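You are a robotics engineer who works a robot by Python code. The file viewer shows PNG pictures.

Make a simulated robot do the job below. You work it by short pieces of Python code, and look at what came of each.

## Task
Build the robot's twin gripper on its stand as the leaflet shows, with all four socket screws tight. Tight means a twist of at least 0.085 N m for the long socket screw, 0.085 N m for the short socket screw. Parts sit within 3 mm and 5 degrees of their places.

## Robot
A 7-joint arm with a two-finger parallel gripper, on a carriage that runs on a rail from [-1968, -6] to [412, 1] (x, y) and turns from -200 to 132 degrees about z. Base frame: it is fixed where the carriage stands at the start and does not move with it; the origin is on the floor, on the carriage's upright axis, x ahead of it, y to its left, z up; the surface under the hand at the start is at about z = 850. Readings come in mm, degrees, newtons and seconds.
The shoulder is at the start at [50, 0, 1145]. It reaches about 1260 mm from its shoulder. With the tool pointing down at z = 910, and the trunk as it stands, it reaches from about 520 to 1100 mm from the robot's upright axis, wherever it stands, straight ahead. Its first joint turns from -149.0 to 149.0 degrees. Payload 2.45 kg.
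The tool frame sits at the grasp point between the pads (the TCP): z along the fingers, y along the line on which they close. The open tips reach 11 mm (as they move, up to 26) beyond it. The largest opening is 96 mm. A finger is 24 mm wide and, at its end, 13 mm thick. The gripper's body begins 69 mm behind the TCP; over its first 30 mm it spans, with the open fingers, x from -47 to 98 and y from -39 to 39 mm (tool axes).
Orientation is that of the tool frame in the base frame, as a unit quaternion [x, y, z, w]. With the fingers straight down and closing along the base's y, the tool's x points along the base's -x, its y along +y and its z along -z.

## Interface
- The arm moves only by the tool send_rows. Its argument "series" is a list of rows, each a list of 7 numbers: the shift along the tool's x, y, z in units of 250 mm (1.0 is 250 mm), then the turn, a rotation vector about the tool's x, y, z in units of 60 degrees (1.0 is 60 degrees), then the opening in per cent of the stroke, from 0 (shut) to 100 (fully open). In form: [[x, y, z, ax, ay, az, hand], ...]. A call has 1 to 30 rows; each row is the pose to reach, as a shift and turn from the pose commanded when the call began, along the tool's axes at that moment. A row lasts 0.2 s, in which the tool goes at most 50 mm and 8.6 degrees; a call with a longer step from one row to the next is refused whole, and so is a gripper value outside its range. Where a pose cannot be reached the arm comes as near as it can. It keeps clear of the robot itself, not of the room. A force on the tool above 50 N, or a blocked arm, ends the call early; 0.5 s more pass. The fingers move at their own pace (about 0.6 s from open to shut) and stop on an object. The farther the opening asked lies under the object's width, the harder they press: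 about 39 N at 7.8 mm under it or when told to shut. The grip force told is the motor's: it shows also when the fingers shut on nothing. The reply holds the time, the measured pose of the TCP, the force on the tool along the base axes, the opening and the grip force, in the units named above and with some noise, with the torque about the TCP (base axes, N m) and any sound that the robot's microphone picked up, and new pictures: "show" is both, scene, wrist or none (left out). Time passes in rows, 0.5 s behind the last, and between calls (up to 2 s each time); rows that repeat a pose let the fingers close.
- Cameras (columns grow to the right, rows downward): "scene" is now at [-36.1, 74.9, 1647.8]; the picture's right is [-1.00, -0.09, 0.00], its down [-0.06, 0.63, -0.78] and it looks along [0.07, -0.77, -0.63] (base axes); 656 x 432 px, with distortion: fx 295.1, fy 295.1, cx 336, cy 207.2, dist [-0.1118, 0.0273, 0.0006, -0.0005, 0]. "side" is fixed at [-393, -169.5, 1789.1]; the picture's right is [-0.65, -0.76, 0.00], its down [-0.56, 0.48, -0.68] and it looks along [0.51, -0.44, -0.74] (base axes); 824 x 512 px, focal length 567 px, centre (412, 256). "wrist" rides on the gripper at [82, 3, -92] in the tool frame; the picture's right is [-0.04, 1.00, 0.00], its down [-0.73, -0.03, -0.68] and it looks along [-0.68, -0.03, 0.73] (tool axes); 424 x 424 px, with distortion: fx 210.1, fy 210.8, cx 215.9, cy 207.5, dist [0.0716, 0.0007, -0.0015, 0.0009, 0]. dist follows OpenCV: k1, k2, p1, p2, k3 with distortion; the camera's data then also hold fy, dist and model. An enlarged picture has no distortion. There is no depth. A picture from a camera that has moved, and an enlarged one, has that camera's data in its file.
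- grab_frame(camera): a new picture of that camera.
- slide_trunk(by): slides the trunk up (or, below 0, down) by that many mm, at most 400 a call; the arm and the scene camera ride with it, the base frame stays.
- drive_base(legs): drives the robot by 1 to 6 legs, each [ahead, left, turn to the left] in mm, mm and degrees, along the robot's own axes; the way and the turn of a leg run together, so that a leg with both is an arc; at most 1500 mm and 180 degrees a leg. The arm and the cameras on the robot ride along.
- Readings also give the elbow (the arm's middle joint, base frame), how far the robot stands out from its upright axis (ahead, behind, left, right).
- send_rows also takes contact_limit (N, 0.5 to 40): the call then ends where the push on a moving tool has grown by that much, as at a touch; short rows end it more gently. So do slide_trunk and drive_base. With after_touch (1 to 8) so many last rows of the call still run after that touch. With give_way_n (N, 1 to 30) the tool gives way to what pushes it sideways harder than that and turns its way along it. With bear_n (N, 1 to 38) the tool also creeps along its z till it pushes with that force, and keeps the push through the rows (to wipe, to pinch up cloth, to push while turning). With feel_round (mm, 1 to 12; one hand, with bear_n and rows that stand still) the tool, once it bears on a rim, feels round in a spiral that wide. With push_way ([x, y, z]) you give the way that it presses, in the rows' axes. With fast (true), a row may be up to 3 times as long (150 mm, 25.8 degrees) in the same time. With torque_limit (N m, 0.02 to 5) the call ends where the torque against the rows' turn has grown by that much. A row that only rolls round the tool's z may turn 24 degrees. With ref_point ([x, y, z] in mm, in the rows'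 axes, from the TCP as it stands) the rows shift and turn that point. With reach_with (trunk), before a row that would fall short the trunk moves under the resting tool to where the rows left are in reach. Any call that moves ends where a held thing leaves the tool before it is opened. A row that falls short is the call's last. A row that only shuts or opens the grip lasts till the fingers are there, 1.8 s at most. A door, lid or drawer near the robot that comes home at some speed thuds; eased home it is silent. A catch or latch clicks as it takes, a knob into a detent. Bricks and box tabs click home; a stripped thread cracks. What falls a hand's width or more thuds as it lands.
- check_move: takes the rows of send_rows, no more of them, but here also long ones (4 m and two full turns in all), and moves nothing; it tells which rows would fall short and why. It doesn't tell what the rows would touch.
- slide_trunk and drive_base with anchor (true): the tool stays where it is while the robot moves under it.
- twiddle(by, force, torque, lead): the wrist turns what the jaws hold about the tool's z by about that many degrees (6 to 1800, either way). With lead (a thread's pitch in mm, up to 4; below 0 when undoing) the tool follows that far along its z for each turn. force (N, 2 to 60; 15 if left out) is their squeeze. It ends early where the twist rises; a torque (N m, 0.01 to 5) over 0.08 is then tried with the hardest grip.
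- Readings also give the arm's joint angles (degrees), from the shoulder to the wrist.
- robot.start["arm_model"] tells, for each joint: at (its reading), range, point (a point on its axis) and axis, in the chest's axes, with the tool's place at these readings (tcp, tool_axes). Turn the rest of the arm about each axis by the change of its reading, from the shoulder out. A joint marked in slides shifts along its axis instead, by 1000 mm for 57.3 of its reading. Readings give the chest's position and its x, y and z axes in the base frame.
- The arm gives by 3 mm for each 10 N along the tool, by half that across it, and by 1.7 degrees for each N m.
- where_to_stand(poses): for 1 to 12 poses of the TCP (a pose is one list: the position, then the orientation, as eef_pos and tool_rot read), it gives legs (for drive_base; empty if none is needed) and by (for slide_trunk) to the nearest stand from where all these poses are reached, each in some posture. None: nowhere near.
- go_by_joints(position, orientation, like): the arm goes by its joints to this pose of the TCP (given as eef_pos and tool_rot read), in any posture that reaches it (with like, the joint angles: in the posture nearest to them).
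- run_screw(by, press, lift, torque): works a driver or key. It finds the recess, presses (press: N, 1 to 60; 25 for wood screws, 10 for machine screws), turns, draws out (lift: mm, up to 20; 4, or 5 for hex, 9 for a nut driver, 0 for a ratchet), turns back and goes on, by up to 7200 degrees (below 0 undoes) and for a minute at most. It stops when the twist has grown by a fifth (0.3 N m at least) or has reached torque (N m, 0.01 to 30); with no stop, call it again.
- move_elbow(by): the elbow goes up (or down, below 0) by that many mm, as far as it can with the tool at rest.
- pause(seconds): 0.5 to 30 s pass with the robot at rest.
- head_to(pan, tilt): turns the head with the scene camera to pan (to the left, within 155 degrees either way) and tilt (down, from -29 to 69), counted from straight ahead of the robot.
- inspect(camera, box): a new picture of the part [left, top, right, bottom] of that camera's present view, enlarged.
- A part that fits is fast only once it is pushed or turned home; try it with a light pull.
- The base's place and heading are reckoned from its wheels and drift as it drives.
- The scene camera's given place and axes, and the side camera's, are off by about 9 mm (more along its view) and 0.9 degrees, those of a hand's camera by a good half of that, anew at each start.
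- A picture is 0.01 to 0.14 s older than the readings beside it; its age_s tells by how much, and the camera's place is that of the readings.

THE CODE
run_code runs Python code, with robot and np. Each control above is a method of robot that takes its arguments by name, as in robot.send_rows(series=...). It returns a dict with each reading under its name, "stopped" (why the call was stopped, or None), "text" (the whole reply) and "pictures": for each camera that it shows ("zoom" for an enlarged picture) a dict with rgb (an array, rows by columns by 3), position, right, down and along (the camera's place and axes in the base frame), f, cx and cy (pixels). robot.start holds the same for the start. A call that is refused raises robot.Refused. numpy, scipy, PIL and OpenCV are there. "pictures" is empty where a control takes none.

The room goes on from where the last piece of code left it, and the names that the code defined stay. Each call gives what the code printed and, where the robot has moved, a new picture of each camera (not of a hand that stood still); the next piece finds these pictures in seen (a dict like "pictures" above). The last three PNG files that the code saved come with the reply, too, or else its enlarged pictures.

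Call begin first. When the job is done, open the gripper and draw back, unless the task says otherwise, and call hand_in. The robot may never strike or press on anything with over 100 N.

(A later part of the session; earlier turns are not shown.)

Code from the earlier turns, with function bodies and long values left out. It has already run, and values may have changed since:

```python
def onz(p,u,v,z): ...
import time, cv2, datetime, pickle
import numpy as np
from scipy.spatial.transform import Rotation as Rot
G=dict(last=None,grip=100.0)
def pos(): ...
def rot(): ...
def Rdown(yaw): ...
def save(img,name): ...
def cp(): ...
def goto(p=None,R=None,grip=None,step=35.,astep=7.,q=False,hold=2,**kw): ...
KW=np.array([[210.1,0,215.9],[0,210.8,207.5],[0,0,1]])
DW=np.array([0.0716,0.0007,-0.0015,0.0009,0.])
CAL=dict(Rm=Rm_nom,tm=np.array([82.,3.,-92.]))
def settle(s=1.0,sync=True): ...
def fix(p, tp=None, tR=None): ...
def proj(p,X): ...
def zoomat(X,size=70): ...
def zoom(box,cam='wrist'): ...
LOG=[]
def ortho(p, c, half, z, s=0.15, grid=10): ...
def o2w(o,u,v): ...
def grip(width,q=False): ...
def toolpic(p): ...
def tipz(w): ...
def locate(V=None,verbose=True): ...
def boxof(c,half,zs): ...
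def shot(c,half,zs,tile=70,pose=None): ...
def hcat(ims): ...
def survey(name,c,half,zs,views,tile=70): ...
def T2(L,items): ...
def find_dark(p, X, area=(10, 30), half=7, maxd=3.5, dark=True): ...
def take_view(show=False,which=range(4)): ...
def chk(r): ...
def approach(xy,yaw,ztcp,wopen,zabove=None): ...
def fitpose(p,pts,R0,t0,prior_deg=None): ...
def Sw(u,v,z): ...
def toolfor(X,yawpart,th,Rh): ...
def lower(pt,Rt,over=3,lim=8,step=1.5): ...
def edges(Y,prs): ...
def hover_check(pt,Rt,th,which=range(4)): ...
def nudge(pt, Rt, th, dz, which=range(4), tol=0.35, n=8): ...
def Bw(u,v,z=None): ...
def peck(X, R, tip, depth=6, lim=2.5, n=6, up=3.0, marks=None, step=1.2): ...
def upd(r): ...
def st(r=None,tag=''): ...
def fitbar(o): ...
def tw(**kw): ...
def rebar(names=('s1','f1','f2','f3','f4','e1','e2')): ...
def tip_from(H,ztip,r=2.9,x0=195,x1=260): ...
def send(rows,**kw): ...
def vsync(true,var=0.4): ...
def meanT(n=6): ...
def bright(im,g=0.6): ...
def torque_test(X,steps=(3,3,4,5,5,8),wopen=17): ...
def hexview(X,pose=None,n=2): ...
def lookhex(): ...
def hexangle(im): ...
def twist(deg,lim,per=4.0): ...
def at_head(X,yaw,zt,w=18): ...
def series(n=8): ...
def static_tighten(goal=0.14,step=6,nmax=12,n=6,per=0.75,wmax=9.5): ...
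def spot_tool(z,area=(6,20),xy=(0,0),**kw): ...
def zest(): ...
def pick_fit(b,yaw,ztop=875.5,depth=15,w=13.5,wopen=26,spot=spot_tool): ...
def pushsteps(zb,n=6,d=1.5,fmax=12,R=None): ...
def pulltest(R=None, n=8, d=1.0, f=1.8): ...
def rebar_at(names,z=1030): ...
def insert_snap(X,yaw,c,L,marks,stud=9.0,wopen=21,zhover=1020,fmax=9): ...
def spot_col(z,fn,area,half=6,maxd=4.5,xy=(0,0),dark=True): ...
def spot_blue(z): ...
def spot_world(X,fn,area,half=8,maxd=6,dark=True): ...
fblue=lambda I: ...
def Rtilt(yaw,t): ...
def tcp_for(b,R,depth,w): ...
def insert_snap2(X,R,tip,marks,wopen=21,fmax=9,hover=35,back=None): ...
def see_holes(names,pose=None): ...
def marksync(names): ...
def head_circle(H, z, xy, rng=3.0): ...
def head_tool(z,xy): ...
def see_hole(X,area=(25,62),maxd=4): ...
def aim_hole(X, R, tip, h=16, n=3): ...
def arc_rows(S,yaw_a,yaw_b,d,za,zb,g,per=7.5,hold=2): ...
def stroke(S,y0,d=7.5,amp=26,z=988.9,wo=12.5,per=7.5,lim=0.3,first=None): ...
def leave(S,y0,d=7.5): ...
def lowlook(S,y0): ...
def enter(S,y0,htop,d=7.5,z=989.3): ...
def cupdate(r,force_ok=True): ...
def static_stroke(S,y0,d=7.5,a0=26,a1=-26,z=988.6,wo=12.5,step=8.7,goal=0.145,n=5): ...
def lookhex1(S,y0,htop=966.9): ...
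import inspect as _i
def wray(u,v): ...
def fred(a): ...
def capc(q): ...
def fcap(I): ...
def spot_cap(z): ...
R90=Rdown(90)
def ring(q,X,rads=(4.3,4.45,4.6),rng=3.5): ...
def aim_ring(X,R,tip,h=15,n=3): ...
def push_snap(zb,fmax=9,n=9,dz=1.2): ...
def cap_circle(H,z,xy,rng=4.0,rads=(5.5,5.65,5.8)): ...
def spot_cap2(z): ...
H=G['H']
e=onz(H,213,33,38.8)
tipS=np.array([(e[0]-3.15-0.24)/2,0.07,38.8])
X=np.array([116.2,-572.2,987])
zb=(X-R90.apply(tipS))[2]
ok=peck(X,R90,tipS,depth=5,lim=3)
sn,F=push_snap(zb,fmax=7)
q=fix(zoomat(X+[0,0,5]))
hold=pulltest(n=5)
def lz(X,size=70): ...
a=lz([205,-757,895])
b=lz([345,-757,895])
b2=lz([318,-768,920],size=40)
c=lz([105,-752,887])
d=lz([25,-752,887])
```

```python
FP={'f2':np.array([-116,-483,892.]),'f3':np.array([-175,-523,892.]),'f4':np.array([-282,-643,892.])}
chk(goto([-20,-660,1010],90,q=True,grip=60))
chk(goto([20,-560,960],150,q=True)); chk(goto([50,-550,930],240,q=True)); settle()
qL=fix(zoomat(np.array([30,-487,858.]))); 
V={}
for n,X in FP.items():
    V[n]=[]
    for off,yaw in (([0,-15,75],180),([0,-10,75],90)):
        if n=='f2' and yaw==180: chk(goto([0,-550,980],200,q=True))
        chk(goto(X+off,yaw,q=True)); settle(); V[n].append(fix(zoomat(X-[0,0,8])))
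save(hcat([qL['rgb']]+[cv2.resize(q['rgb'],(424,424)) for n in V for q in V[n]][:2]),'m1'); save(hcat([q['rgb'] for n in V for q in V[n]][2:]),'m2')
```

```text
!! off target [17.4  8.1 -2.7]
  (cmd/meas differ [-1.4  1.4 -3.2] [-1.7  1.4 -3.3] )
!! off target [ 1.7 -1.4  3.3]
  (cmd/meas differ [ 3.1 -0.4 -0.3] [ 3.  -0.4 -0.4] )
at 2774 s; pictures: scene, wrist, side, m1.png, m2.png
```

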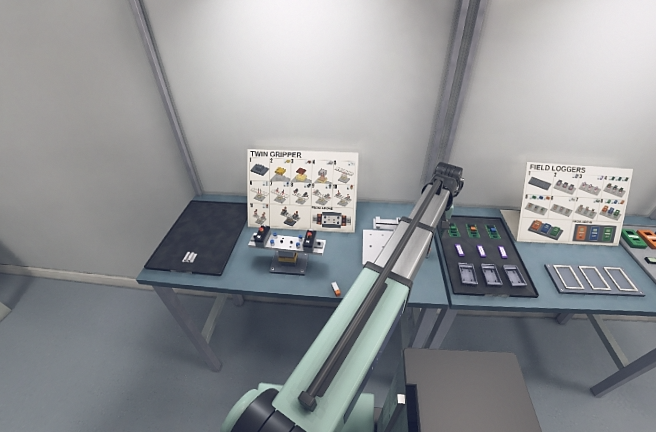

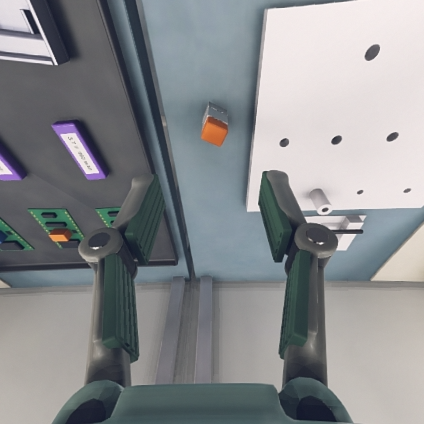

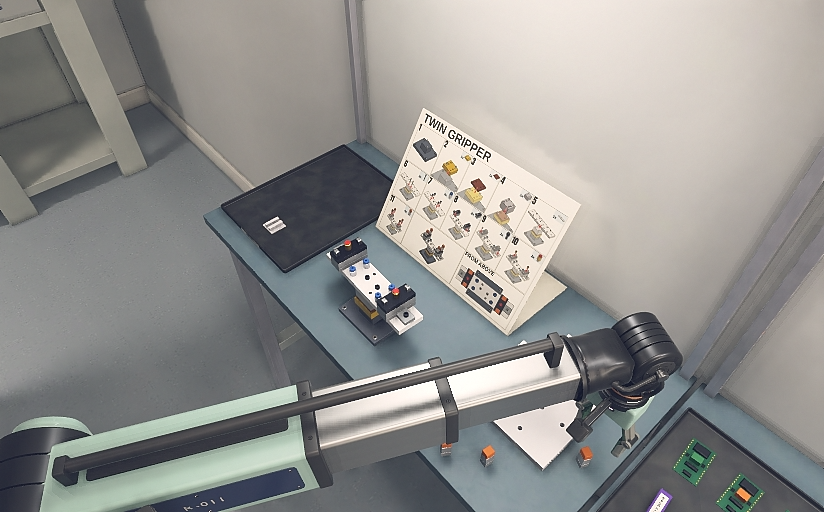

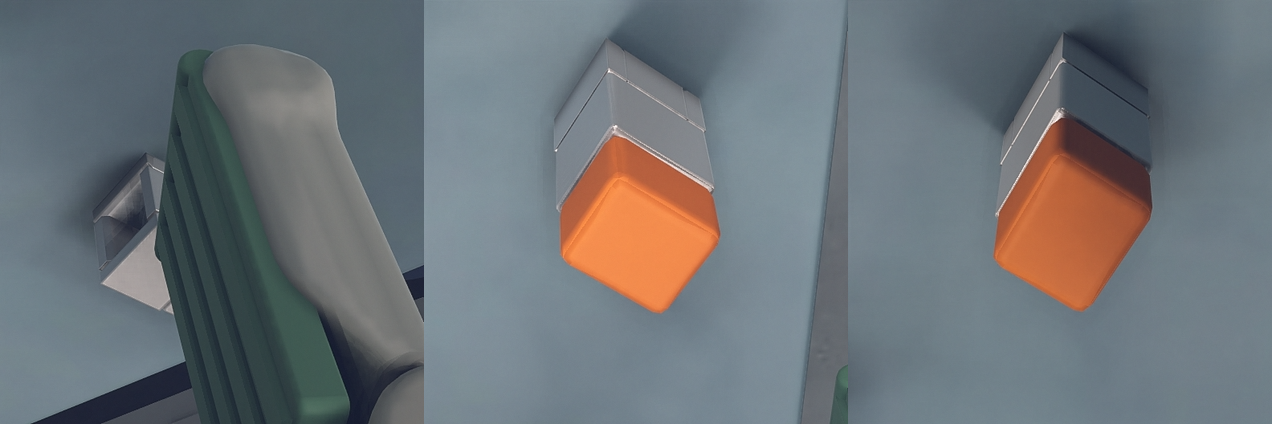

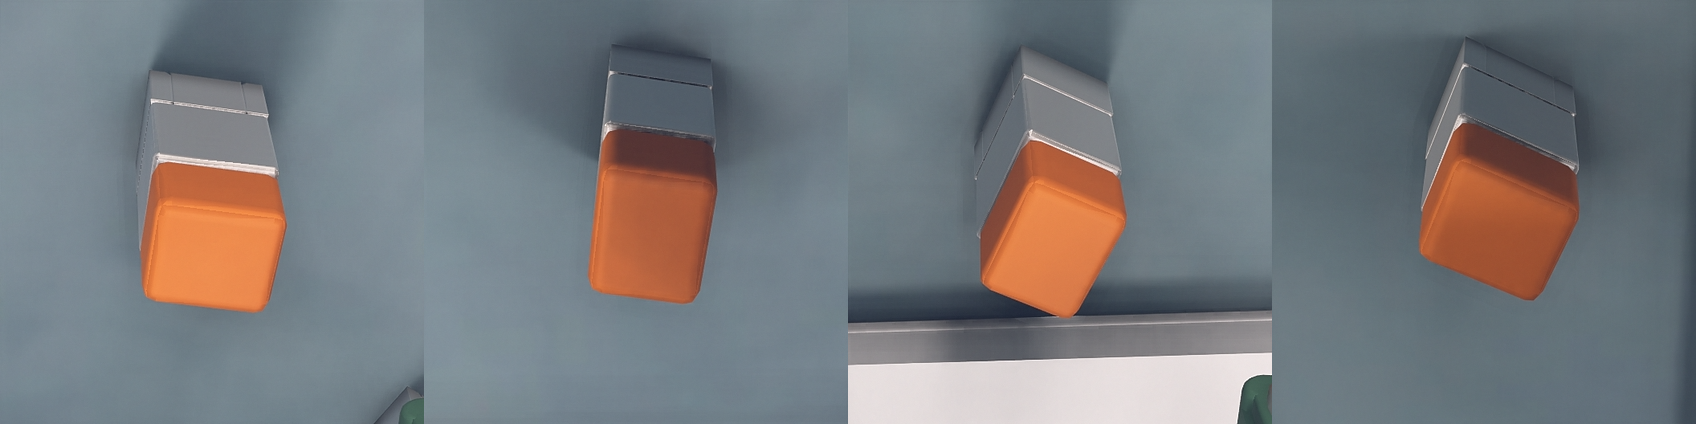

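```python
from scipy.optimize import least_squares
def omask(q):
    I=q['rgb'].astype(float); m=((I[...,0]-I[...,2])/(I.sum(2)+10)>0.16)&(I[...,0]>1.25*I[...,1])
    m=cv2.morphologyEx(m.astype(np.uint8),cv2.MORPH_OPEN,np.ones((3,3),np.uint8)); return m
DIRS=np.array([[np.cos(a),np.sin(a)] for a in np.radians(np.arange(0,360,4))])
def osupp(q,X=None):
    n,l,s,c=cv2.connectedComponentsWithStats(omask(q))
    if X is None: i=1+s[1:,4].argmax()
    else:
        uv=np.ravel(proj(q,np.array(X,float))); d=np.linalg.norm(c-uv,axis=1); d[0]=1e9; d[s[:,4]<800]=1e9; i=d.argmin()
    P_=np.argwhere(l==i)[:,::-1]; return (P_@DIRS.T).max(0)+0.5
def boxsupp(q,c,R,dims,r):
    # c: centre of top face; R: part frame (x long, z up)
    a,b,h=dims; C=np.array([[sx*(a/2-r),sy*(b/2-r),z] for sx in(-1,1) for sy in(-1,1) for z in(-r,-h+r)]); W=c+R.apply(C)-q['position']
    Z=W@q['along']; U=np.c_[W@q['right']/Z*q['f']+q['cx'],W@q['down']/Z*q['f']+q['cy']]
    return (U@DIRS.T+(r*q['f']/Z)[:,None]).max(0)
SUP={n:[osupp(q) for q in V[n]] for n in V}
def res(p):
    o=[]
    for i,n in enumerate(V):
        for q,s in zip(V[n],SUP[n]): o.append(boxsupp(q,np.r_[p[5+3*i:7+3*i],p[0]],Rot.from_euler('z',p[7+3*i],degrees=True),p[1:4],p[4])-s)
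    return np.concatenate(o)
p0=[892,18,14,12,1, -116,-483,60, -175,-523,85, -282,-643,-25]
f=least_squares(res,p0,loss='soft_l1'); print(np.round(f.x,2),np.std(f.fun))
for l in LOG[-60:]:
    if 'short' in l['text']: print(l['text'][:400])
```

```text
[ 892.82   16.62   14.23   13.87    1.8  -114.77 -483.05   56.1  -172.6  -523.24   79.7  -280.15 -642.98  -25.52] 4.190032961612685
at 2774 s; pictures: none, as the robot has not moved
```

```python
qs=[q for n in V for q in V[n]]; ss=[s for n in V for s in SUP[n]]
def res(p):
    return np.concatenate([boxsupp(q,np.r_[p[4+3*i:6+3*i],892.8],Rot.from_euler('z',p[6+3*i],degrees=True),p[0:3],p[3])-s for i,(q,s) in enumerate(zip(qs,ss))])
p0=[17,14,12,1]+[-115,-483,56]*2+[-173,-523,80]*2+[-280,-643,-25]*2
f=least_squares(res,p0,loss='soft_l1'); print(np.round(f.x[:4],2)); print(np.round(f.x[4:].reshape(-1,3),2),np.std(f.fun))
CAPD=f.x[:3]; CAPR=f.x[3]
ims=[]
for i in (0,2,5):
    q=qs[i]; im=q['rgb'].copy(); R=Rot.from_euler('z',f.x[6+3*i],degrees=True); c=np.r_[f.x[4+3*i:6+3*i],892.8]
    for z in (0,-CAPD[2],-44):
        P_=[np.ravel(proj(q,c+R.apply([sx*CAPD[0]/2,sy*CAPD[1]/2,z]))) for sx,sy in((1,1),(1,-1),(-1,-1),(-1,1))]
        cv2.polylines(im,[np.int32(P_)],True,(0,255,0),1)
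    ims.append(im)
save(hcat(ims),'m')
```

```text
[16.76 14.25 14.02  1.92]
[[-114.65 -483.1    56.15]
 [-114.82 -483.02   56.11]
 [-172.04 -523.12   80.28]
 [-172.88 -523.38   79.97]
 [-280.25 -643.94  -25.3 ]
 [-280.1  -642.27  -25.7 ]] 2.715775967452487
at 2774 s; pictures: m.png
```

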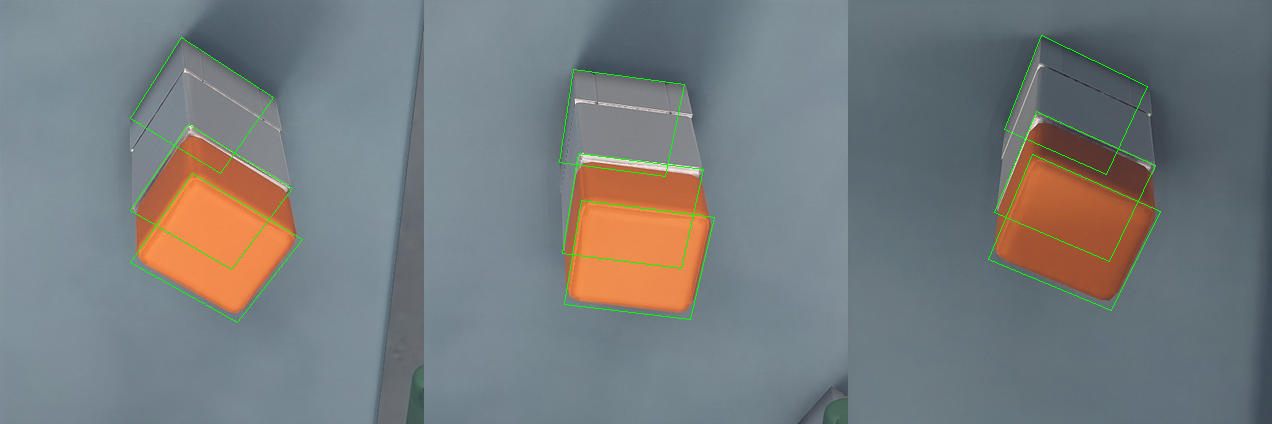

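```python
FT=892.8; FLEN=FT-848.8
FPOSE={'f2':(-114.7,-483.1,56.1),'f3':(-172.5,-523.2,80.1),'f4':(-280.2,-643.1,-25.5)}
RPT=Rdown(90).inv()   # part frame (long axis x, z up) in the tool frame when held across its long side
def cap_tool(z,held=False,x0=0):
    X=np.array([x0,0,z+6]); Y=CAL['Rm'].inv().apply(X-CAL['tm']); uv=cv2.projectPoints(Y[None],np.zeros(3),np.zeros(3),KW,DW)[0][0,0]
    H=toolpic(zoom([uv[0]-35,uv[1]-35,uv[0]+35,uv[1]+35])); G['H']=H; s=osupp(H,X)
    w=np.ones(len(DIRS)) if not held else (np.abs(DIRS[:,1])>0.6)*1.0
    f=least_squares(lambda p:w*(boxsupp(H,np.r_[p[:2],z],Rot.from_euler('z',p[2],degrees=True)*RPT,CAPD,CAPR)-s),[x0,0,0],loss='soft_l1')
    print('   cap in tool',np.round(f.x,2),'z %.1f'%z,'res %.1f'%np.std(f.fun)); return np.r_[f.x[:2],z],f.x[2]
def pick_finger(x,y,a,depth=23,ztop=FT):
    yaw=(a+90-30)%180+30
    chk(goto([x,y,ztop+45],yaw,grip=30/.96,step=15,q=True)); settle(0.6)
    chk(goto([x,y,ztop+32],yaw,step=6,q=True)); settle(0.6)
    c,da=cap_tool(zest()-ztop); X=(pos()+cp())/2+rot().apply(c); print(X)
    chk(goto([X[0],X[1],ztop-depth+tipz(17)],yaw,step=4,contact_limit=3,q=True)); settle(0.6)
    zt=zest()-ztop; c,da=cap_tool(zt)
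    if abs(c[1])>1.0:
        chk(goto(cp()+rot().apply([c[0],c[1],0])*0.7,yaw,step=2,q=True)); settle(0.5); zt=zest()-ztop; c,da=cap_tool(zt)
    grip(20.5,q=True); r=grip(0)
    chk(goto(cp()+[0,0,12],yaw,step=4,q=True)); settle(0.5)
    c,da=cap_tool(zt,held=True); return c
c=pick_finger(*FPOSE['f4']); print(c); save(G['H']['rgb'],'m')
```

```text
cap in tool [-0.75  0.09 -0.32] z 32.3 res 0.6
[-280.71 -643.82  892.8 ]
   cap in tool [ 1.1   0.25 -0.12] z 3.6 res 2.4
grip t 2784.2 p [-280.8 -644.7  896.9] yaw 64.58 zax [-0.004, -0.0, -1.0] F [0.2, 0.1, 0.2] T [0.0, 0.03, 0.02] w 17.3 gf 38.9
   cap in tool [ 1.23 -0.11 -0.86] z 3.6 res 10.1
[ 1.23 -0.11  3.61]
at 2786 s; pictures: scene, wrist, side, m.png
```

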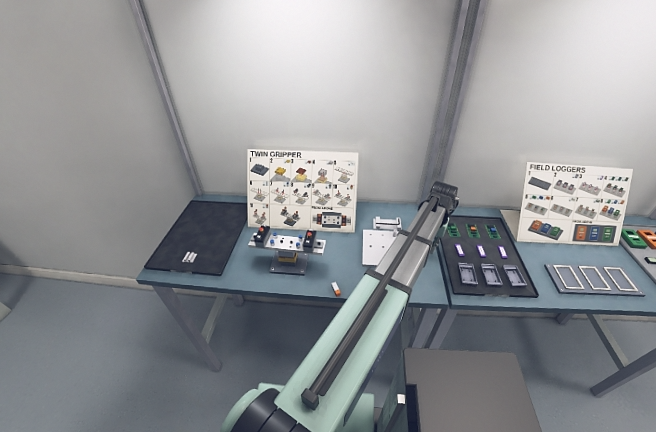

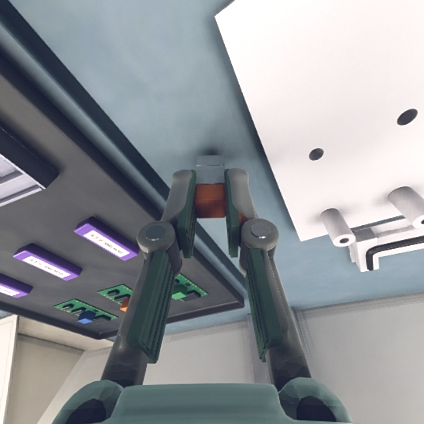

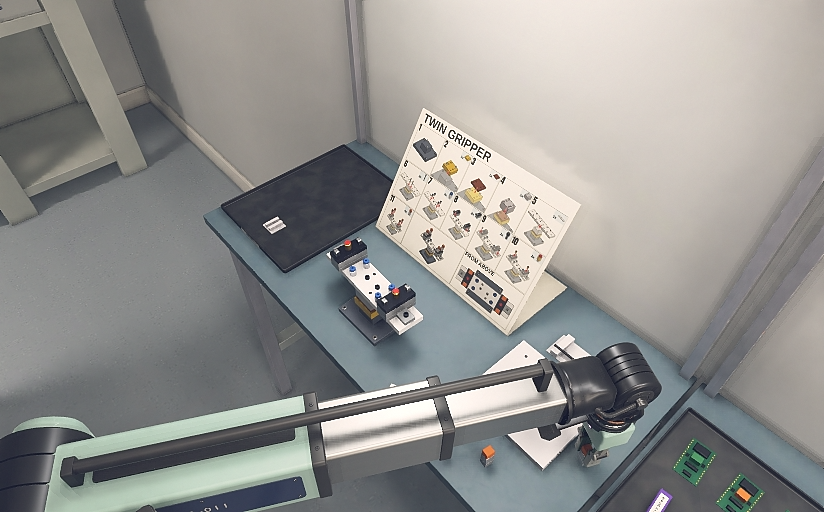

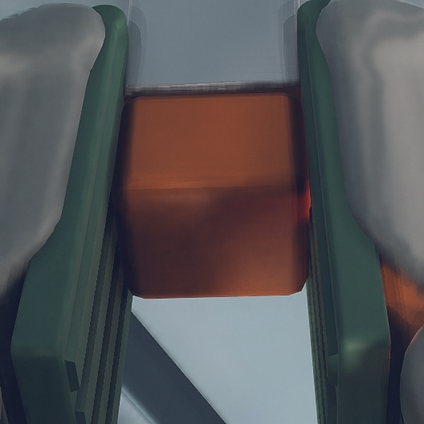

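```python
tipF=np.array([1.15,0.0,3.6+FLEN]); RF=Rdown(88.8)
chk(goto([-270,-640,1000],70,q=True)); chk(goto([0,-600,1095],85,q=True)); chk(goto([270,-601,1095],RF,q=True)); settle()
LG=np.array([270.7,-601.4,998.])
chk(goto(LG-RF.apply(tipF)+[0,0,24],RF,q=True,step=10)); settle()
q=fix(zoomat(LG+[0,0,4])); Ht=toolpic(q); o=ortho(q,LG,14,998,0.06)
save(hcat([bright(q['rgb'],0.8),cv2.resize(o['rgb'],(424,424))]),'m')
```

```text
!! off target [-0.9 -1.9 -3.3]
at 2796 s; pictures: scene, wrist, side, m.png
```

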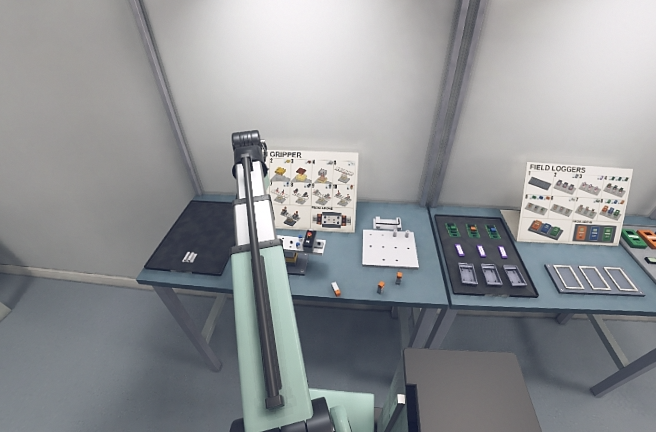

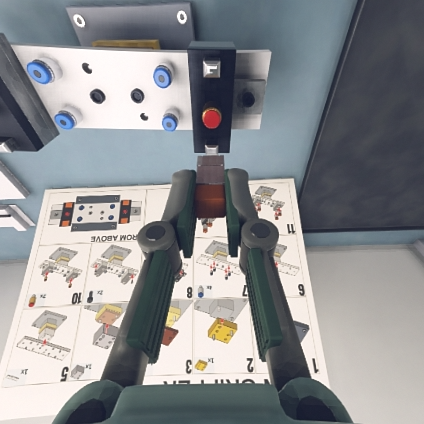

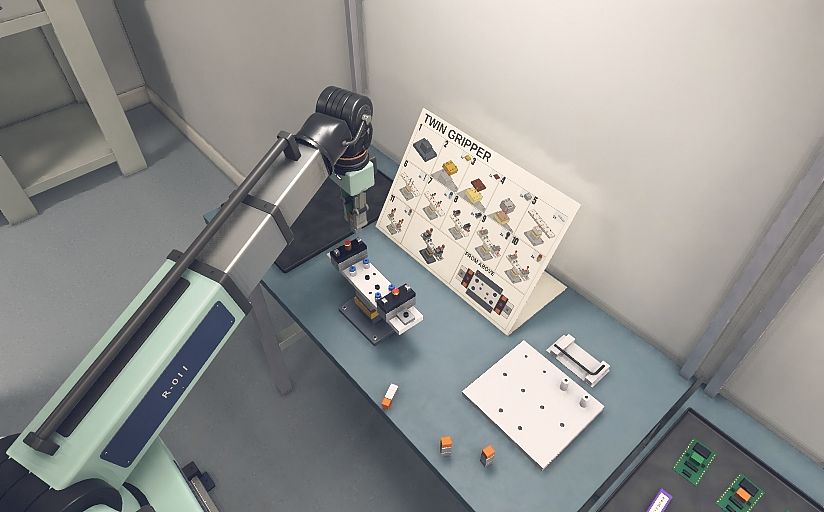

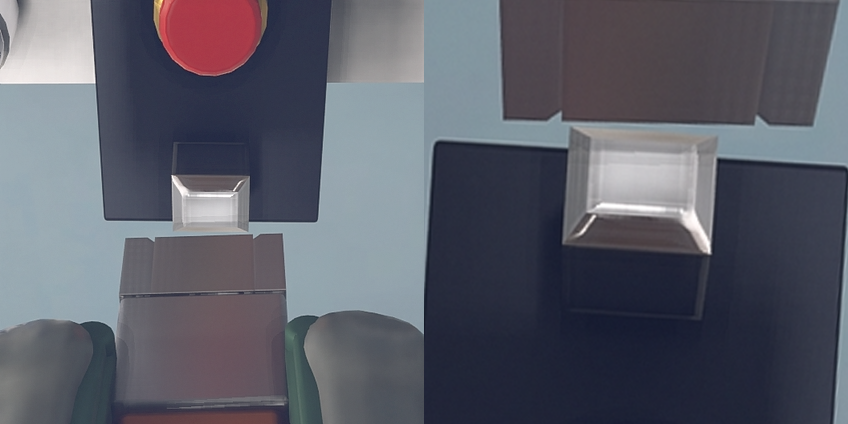

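```python
print('part near bottom edge',onz(Ht,124,238,47.6),onz(Ht,283,234,47.6))
for z in (996,997,998):
    C=np.array([onz(q,*uv,z) for uv in ((172,175),(249.5,175.5),(249,231.5),(172,232))]); print(z,C.mean(0),np.linalg.norm(np.diff(np.r_[C,C[:1]],axis=0),axis=1))
print('lug base',onz(q,173.5,142.5,987),onz(q,246.5,143,987))
e=onz(q,105,219.5,987)-onz(q,317,220.5,987); print('body angle',np.degrees(np.arctan(e[1]/e[0])))
print('cap',cap_circle(fix(zoomat(np.array([271.2,-575.7,1004.6]))),1004.6,np.array([271.2,-575.7])))
o=see_holes(['f1','f2','f3','f4']); print({n:v[0] for n,v in o.items()})
```

```text
part near bottom edge [ 8.6 -8.7 47.6] [ 8.54  8.48 47.6 ]
996 [ 270.43 -603.98  996.  ] [ 9.85  7.89 10.11  8.04]
997 [ 270.47 -603.46  997.  ] [ 9.78  7.84 10.04  7.98]
998 [ 270.51 -602.93  998.  ] [9.72 7.79 9.98 7.93]
lug base [ 265.73 -599.61  987.  ] [ 275.36 -600.2   987.  ]
body angle -3.418494392441249
cap [ 272.04 -578.28 1004.6 ]
{'f1': array([ 154.38, -556.56,  952.9 ]), 'f2': array([ 237.31, -560.7 ,  952.9 ]), 'f3': array([ 152.79, -588.14,  952.9 ]), 'f4': array([ 235.74, -592.3 ,  952.9 ])}
at 2796 s; pictures: 3222_zoom.png, 3223_zoom.png, 3224_zoom.png
```

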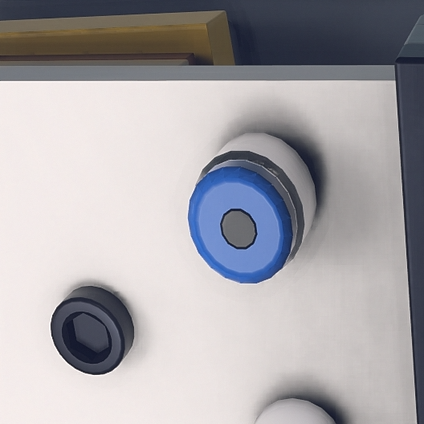

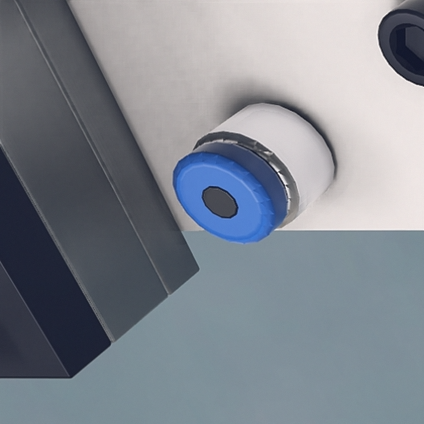

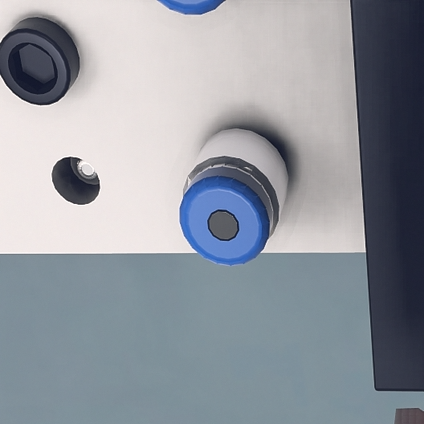

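```python
tipF=np.array([1.3,-0.1,47.6]); RF=Rdown(86.7); LG=np.array([270.5,-603.9,996.])
chk(goto(LG-RF.apply(tipF)+[0,0,10],RF,q=True,step=6)); settle(0.6)
zb=(LG-RF.apply(tipF))[2]
ok=peck(LG,RF,tipF,depth=5,lim=3,up=5); print(ok)
assert ok
sn,F=push_snap(zb,fmax=7)
q=fix(zoomat(LG+[0,4,-2])); save(bright(q['rgb'],0.7),'m')
```

```text
!! off target [ 2.53 -1.2  -2.9 ]
!! off target [ 0.13 -0.   -4.1 ]
 peck 0 dz -0.9 xy [-0.13  0.  ] F [0.8, -0.2, 1.5]
!! off target [-0.27 -0.8  -3.5 ]
!! off target [ 2.13 -0.9  -3.9 ]
 peck 1 dz -1.1 xy [-2.13  0.9 ] F [0.6, -2.8, -0.2]
!! off target [ 1.03 -1.6  -4.2 ]
!! off target [ 0.33 -0.5  -3.5 ]
 peck 2 dz -1.5 xy [-0.33  0.5 ] F [2.1, 0.4, -0.1]
!! off target [ 2.03  0.2  -4.3 ]
!! off target [ 1.03 -1.9  -3.  ]
 peck 3 dz -2.4 xy [-1.23  1.4 ] F [0.5, 0.2, 0.5]
!! off target [ 1.23 -1.4  -4.1 ]
!! off target [ 3.03 -1.3  -2.6 ]
   >> stopped in row 10: contact
STOP t 2827.4 p [ 269.1 -604.3 1043.3] yaw 86.60 zax [0.0, 0.0, -1.0] F [1.7, -0.8, 0.6] T [-0.02, -0.1, -0.01] w 17.3 gf 38.8
 peck 4 dz -0.3 xy [-1.43  0.9 ] F [1.7, -0.8, 0.6]
 peck 5 dz -5.3 xy [-0.23  0.6 ] F [-0.4, 0.0, -0.2]
True
  cmd 6.2 meas 5.7 F [-2.08  0.06 -0.13] T [0.01, 0.12, -0.03] []
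  cmd 7.4 meas 5.9 F [-1.35  2.33  1.16] T [0.12, 0.07, -0.03] []
  cmd 8.6 meas 8.4 F [0.98 0.93 0.26] T [0.02, -0.03, -0.01] []
  cmd 9.8 meas 7.6 F [ 0.31 -1.55  0.01] T [-0.04, -0.03, -0.03] []
  cmd 11.0 meas 9.5 F [-1.34  1.27  2.34] T [0.03, 0.05, 0.02] []
   >> heard: snap
  cmd 12.2 meas 9.4 F [-0.64  1.71  5.34] T [0.04, 0.01, -0.04] ['heard: snap']
at 2843 s; pictures: scene, wrist, side, m.png
```

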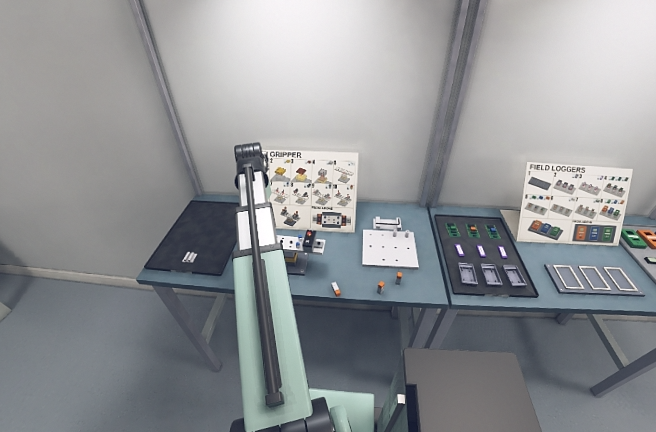

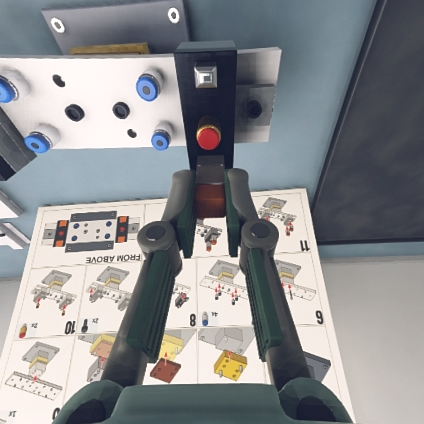

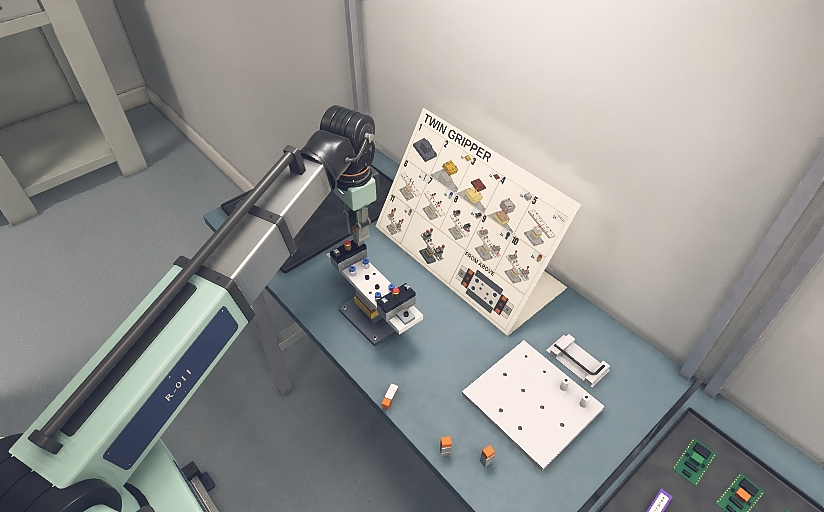

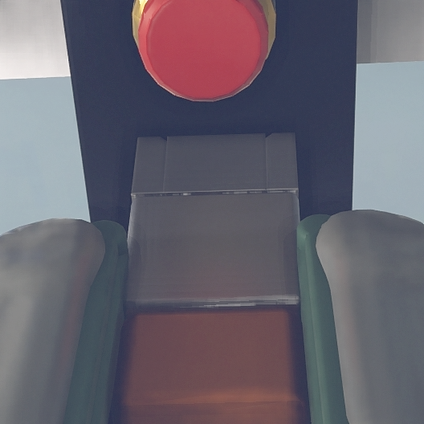

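```python
goto(cp()+[0,0,1.2],step=1,q=True); hold=pulltest(n=5); print('holds',hold)
assert hold
grip(27,q=True); chk(goto(cp()+[0,0,55],step=10,q=True))
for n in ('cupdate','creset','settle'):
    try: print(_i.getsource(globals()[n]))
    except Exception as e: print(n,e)
print(G['P'],G.get('freeze'))
```

```text
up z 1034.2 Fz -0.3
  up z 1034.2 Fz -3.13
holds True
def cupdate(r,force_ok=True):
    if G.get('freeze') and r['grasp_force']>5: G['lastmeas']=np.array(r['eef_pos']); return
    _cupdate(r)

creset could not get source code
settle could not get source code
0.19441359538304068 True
at 2851 s; pictures: scene, wrist, side
```

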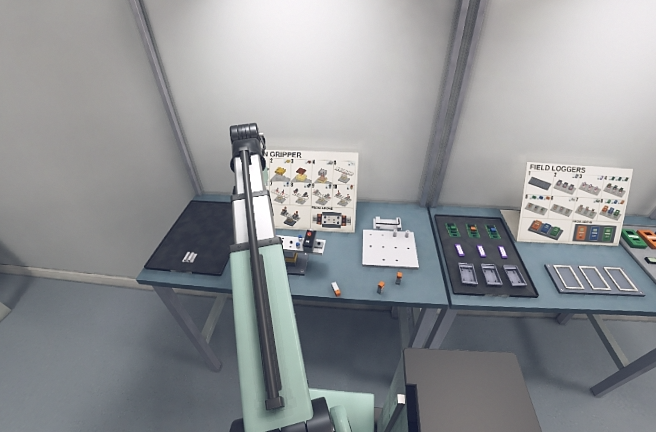

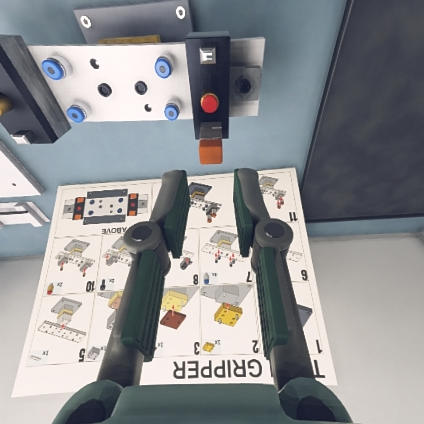

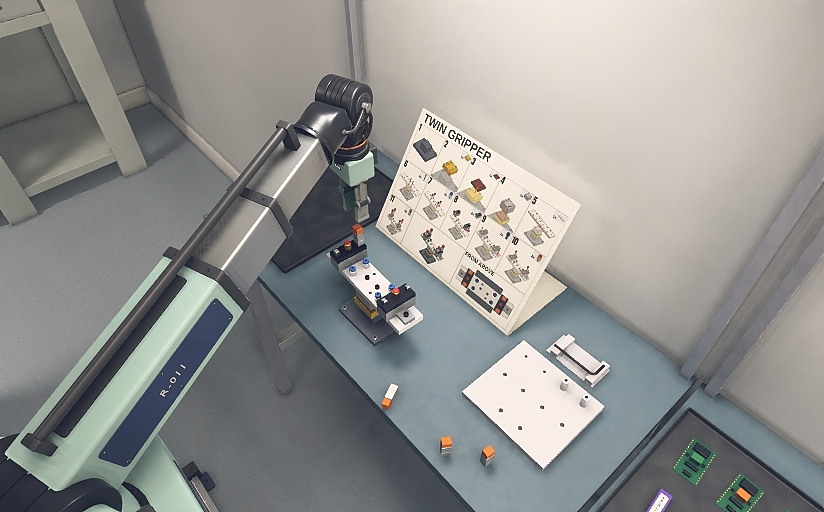

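```python
G['freeze']=False
chk(goto([0,-580,1090],110,q=True)); chk(goto([-160,-530,990],170,q=True))
c=pick_finger(*FPOSE['f3']); print(c)
tipF=np.array([c[0]+0.1,-0.1,c[2]+FLEN]); RF=Rdown(87)
chk(goto([-160,-540,1000],150,q=True)); chk(goto([0,-590,1095],95,q=True)); chk(goto([114,-596,1095],RF,q=True)); settle()
LG=np.array([114.8,-596.3,996.])
for h in (34,30,26): chk(goto(LG-RF.apply(tipF)+[0,0,h],RF,q=True,step=10)); settle(0.5)
q=fix(zoomat(LG+[0,0,4])); Ht=toolpic(q); o=ortho(q,LG,14,996,0.06); print(pos()-cp())
save(hcat([bright(q['rgb'],0.8),cv2.resize(o['rgb'],(424,424))]),'m')
```

```text
cap in tool [-0.28  0.34  0.03] z 31.7 res 0.4
[-172.3  -523.42  892.8 ]
   cap in tool [-1.04 -0.08  0.08] z 2.8 res 1.3
grip t 2867.1 p [-172.8 -522.4  895.6] yaw 169.90 zax [0.002, -0.0, -1.0] F [-0.4, 0.0, -0.3] T [0.0, 0.01, -0.01] w 17.3 gf 39.1
   cap in tool [-1.05 -0.07 -0.51] z 2.8 res 1.0
[-1.05 -0.07  2.82]
[ 0.37 -0.94  0.13]
at 2880 s; pictures: scene, wrist, side, m.png
```

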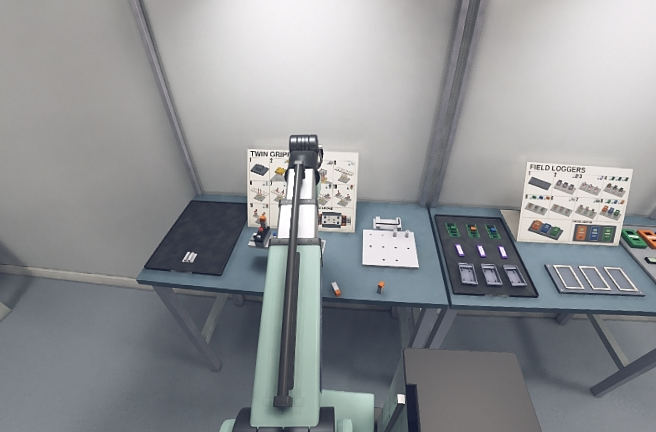

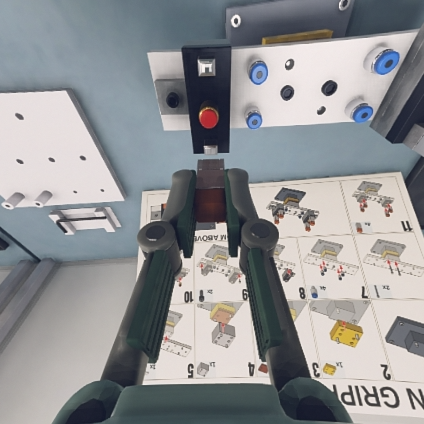

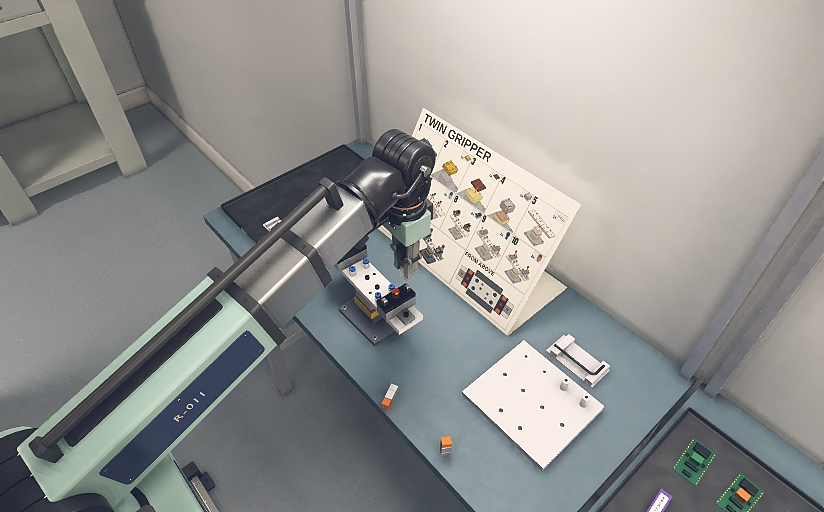

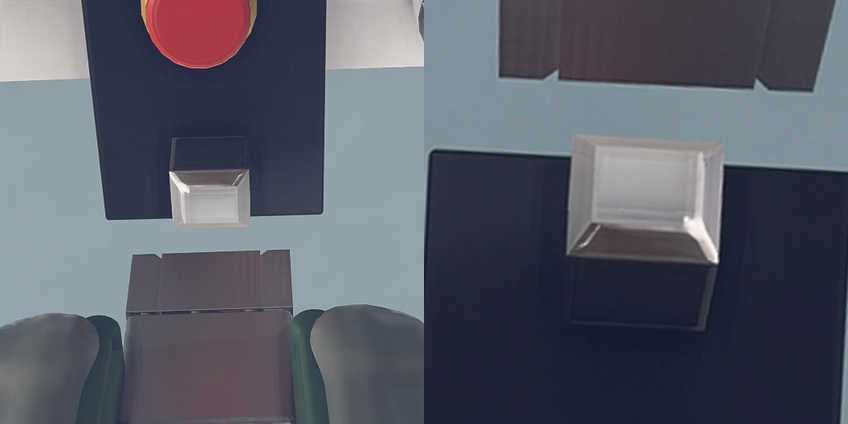

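```python
C=np.array([o2w(o,(u-424)*o['rgb'].shape[1]/424,v*o['rgb'].shape[0]/424) for u,v in ((573,135),(724,143),(719,264),(567,256))]); LG=C.mean(0); print(LG)
e=C[0]-C[1]+C[3]-C[2]; ang=np.degrees(np.arctan(e[1]/e[0])); print(ang)
print('part near bottom edge',onz(Ht,132,255,tipF[2]),onz(Ht,290,250,tipF[2]),tipF)
def place_finger(LG,RF,tipF):
    chk(goto(LG-RF.apply(tipF)+[0,0,14],RF,q=True,step=6)); settle(0.6)
    chk(goto(LG-RF.apply(tipF)+[0,0,8],RF,q=True,step=6)); settle(0.6)
    zb=(LG-RF.apply(tipF))[2]; G['freeze']=True
    ok=peck(LG,RF,tipF,depth=5,lim=3,up=5,n=4); print(ok)
    assert ok
    sn,F=push_snap(zb,fmax=7)
    q=fix(zoomat(LG+RF.apply([4,0,0])+[0,0,-2])); save(bright(q['rgb'],0.7),'m')
    assert sn
    goto(cp()+[0,0,max(0,F[2]*0.3-0.5)],step=1,q=True); hold=pulltest(n=5); print('holds',hold)
    assert hold
    grip(27,q=True); G['freeze']=False; chk(goto(cp()+[0,0,55],step=10,q=True))
RF=Rdown(90+ang)
place_finger(LG,RF,tipF)
```

```text
[ 114.18 -597.14  996.  ]
-3.022712288340669
part near bottom edge [ 6.24 -8.66 46.82] [ 6.31  8.54 46.82] [-0.95 -0.1  46.82]
 peck 0 dz -6.1 xy [ 0.17 -0.7 ] F [1.9, 0.1, 1.3]
True
  cmd 6.2 meas 6.9 F [ 0.19 -0.24 -0.29] T [0.01, -0.01, -0.01] []
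  cmd 7.4 meas 7.3 F [ 1.66  0.05 -0.19] T [0.0, -0.07, 0.02] []
  cmd 8.6 meas 9.1 F [ 0.5  -0.46 -0.21] T [-0.02, 0.01, 0.01] []
  cmd 9.8 meas 9.3 F [ 1.25 -0.3  -0.08] T [0.03, -0.05, 0.0] []
   >> heard: snap
  cmd 11.0 meas 9.5 F [0.37 0.04 3.02] T [-0.02, -0.05, -0.04] ['heard: snap']
  cmd 12.2 meas 10.3 F [0.07 1.11 7.09] T [0.01, -0.21, 0.03] ['heard: snap']
   >> heard: pop
  up z 1031.9 Fz 0.44
  up z 1033.0 Fz -0.15
  up z 1035.5 Fz -0.3
  up z 1035.0 Fz -1.32
  up z 1036.9 Fz -0.62
holds False
Traceback (most recent call last):
  File "code158", line 17, in <module>
    place_finger(LG,RF,tipF)
    ~~~~~~~~~~~~^^^^^^^^^^^^
  File "code158", line 14, in place_finger
    assert hold
           ^^^^
AssertionError
at 2908 s; pictures: scene, wrist, side, m.png
```

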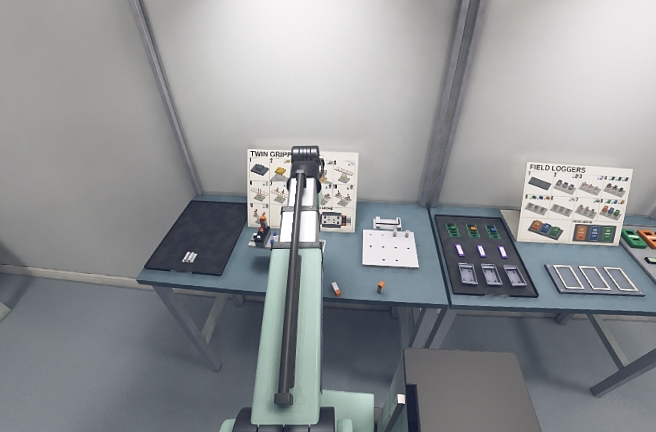

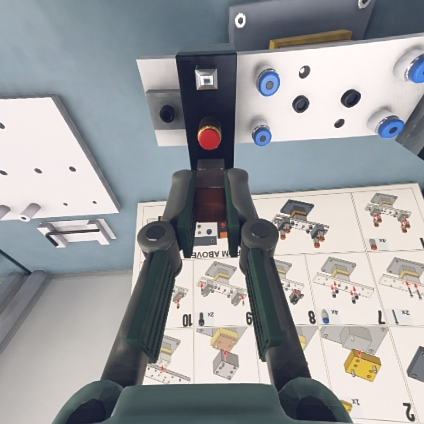

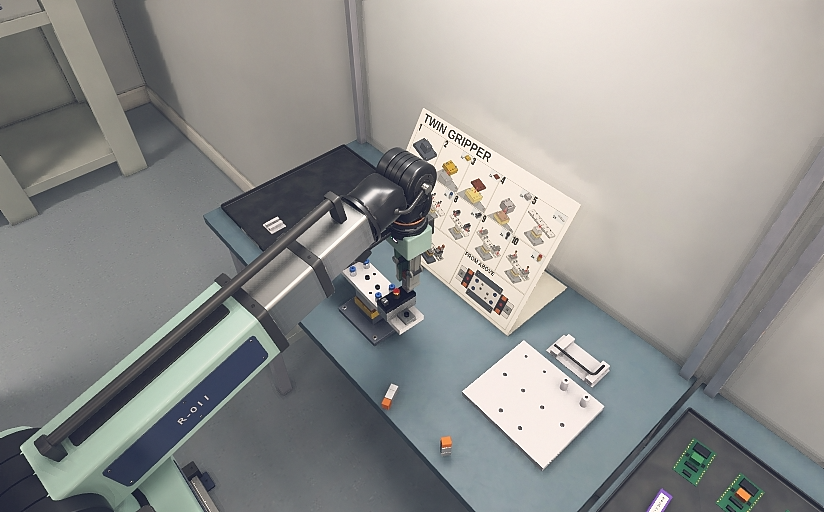

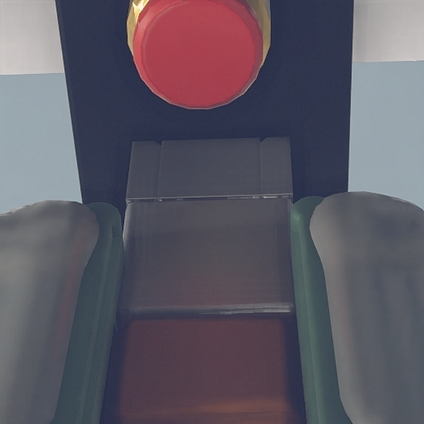

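```python
for l in LOG[-14:]:
    if 'heard' in l['text']: print(l['text'][:700]); print('--')
zb=(LG-RF.apply(tipF))[2]
def push_snap2(zb,fmax=6,n=14,dz=0.8):
    n0=len(LOG); F=np.zeros(3)
    for k in range(n):
        r=goto(cp()-[0,0,dz],None,step=dz/2,q=True,hold=3)
        F=np.array(r['mean force']); snap=[l['text'][l['text'].find('heard'):][:12] for l in LOG[n0:] if 'heard' in l['text']]
        print('  cmd %.1f meas %.1f'%(zb-cp()[2],zb-pos()[2]),'F',F,'T',r['wrist_torque'],snap)
        if F[2]>fmax or r['stopped'] or snap: break
    return bool(snap) and 'snap' in snap[-1],F
sn,F=push_snap2(zb); print(sn)
```

```text
time: 2896.9
eef_pos: [114.2, -596.5, 1033.3]
tool_rot: [0.725, 0.688, 0.0, 0.0]
wrist_force: [-0.1, -1.0, 3.2]
mean force: [0.37, 0.04, 3.02]
wrist_torque: [-0.02, -0.05, -0.04]
grip_width: 17.3
grasp_force: 39.2
joint angles: [83.8, 99.9, 4.3, 4.3, 0.0, -99.7, 9.2]
elbow: [103.5, -500.1, 1234.4]
joints allow a turn about the tool's z of: [160.0, -180.0]
trunk travel left (down, up): [-650.0, 60.0]
robot x, y, heading: [-2.2, 2.1, 0.2]
stands out: [623.0, 2178.0, 220.0, 644.0]
chest position: [1.1, 0.5, 1145.6]
chest axes: [[1.0, 0.0, 0.0], [0.0, 1.0, -0.0001], [0.0, 0.0001, 1.0]]
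head pan, tilt: [-84.6, 39.2]
heard: snap
--
time: 2901.6
eef_pos: [113.7, -596.2, 1031.9]
tool_rot: [0.726, 0.688, -0.001, 0.001]
wrist_force: [1.0, -0.8, 1.7]
mean force: [1.42, -1.41, 0.44]
wrist_torque: [-0.06, -0.04, 0.02]
grip_width: 17.3
grasp_force: 39.0
joint angles: [83.9, 99.9, 4.2, 4.2, 0.0, -99.8, 9.2]
elbow: [103.0, -498.4, 1232.5]
joints allow a turn about the tool's z of: [160.0, -180.0]
trunk travel left (down, up): [-650.0, 60.0]
robot x, y, heading: [-2.2, 2.1, 0.2]
stands out: [623.0, 2178.0, 220.0, 643.0]
chest position: [1.1, 0.4, 1145.6]
chest axes: [[1.0, 0.0, 0.0], [0.0, 1.0, 0.0], [0.0, 0.0, 1.0]]
head pan, tilt: [-84.6, 39.2]
heard: pop
--
  cmd 6.4 meas 8.0 F [ 0.12 -0.15 -0.02] T [-0.04, -0.03, 0.04] []
  cmd 7.2 meas 8.0 F [ 0.18 -0.11 -0.09] T [0.0, 0.01, -0.04] []
  cmd 8.0 meas 7.7 F [ 0.16  0.35 -0.2 ] T [-0.01, -0.04, 0.03] []
  cmd 8.8 meas 8.3 F [ 0.39 -0.07 -0.15] T [-0.03, 0.02, 0.01] []
  cmd 9.6 meas 8.1 F [-0.11  0.04 -0.25] T [-0.02, 0.0, -0.01] []
  cmd 10.4 meas 10.1 F [ 0.37 -0.21  0.51] T [0.0, -0.01, -0.01] []
  cmd 11.2 meas 10.1 F [-0.15 -0.19  3.15] T [-0.02, 0.01, 0.0] []
  cmd 12.0 meas 10.4 F [-0.69 -0.52  7.02] T [-0.03, 0.02, 0.02] []
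False
at 2921 s; pictures: scene, wrist, side
```

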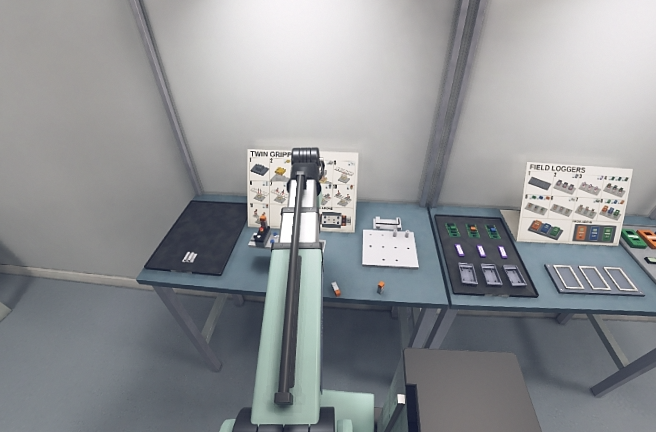

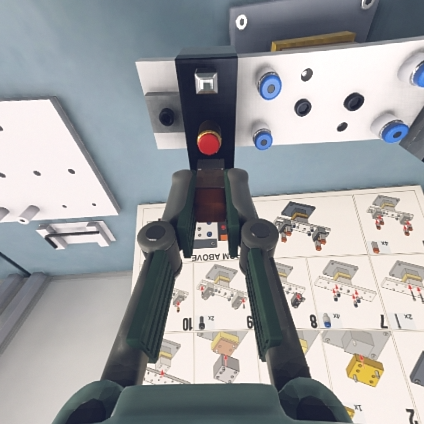

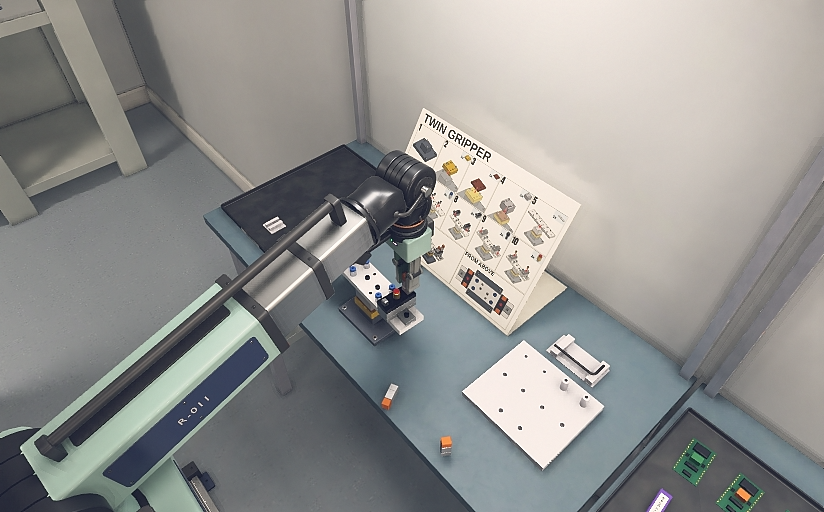

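```python
n0=len(LOG)
r=goto(cp()+[0,0,2],step=1,q=True,hold=3); print(r['mean force'],zb-pos()[2])
for k in range(4):
    r=goto(cp()+[0,0,1.0],step=0.5,q=True,hold=3); print(r['mean force'],zb-pos()[2])
    assert r['mean force'][2]>-1.8
r=goto(cp()+[0,0,12],step=1.5,contact_limit=3); G['freeze']=False
for h in (30,26): chk(goto(LG-RF.apply(tipF)+[0,0,h],RF,q=True,step=10)); settle(0.5)
q=fix(zoomat(LG+[0,0,4])); Ht=toolpic(q); o=ortho(q,LG,14,996,0.06); print(pos()-cp())
c,da=cap_tool(2.82,held=True)
save(hcat([bright(q['rgb'],0.8),cv2.resize(o['rgb'],(424,424))]),'m')
```

```text
[0.37, -0.75, 0.9] 10.115999958742805
[0.33, -0.17, -0.25] 10.015999958742896
[-0.12, 0.19, -0.25] 8.215999958742941
[0.32, 0.04, -0.4] 8.215999958742941
[0.25, -0.16, -0.31] 7.015999958742896
 t 2930.6 p [ 112.4 -596.1 1048. ] yaw 86.92 zax [-0.001, -0.001, -1.0] F [-0.1, 0.4, 0.4] T [-0.02, -0.04, 0.0] w 17.3 gf 38.7
[ 0.22 -1.48  1.12]
   cap in tool [-1.78  0.67 -2.03] z 2.8 res 5.0
at 2934 s; pictures: scene, wrist, side, m.png
```

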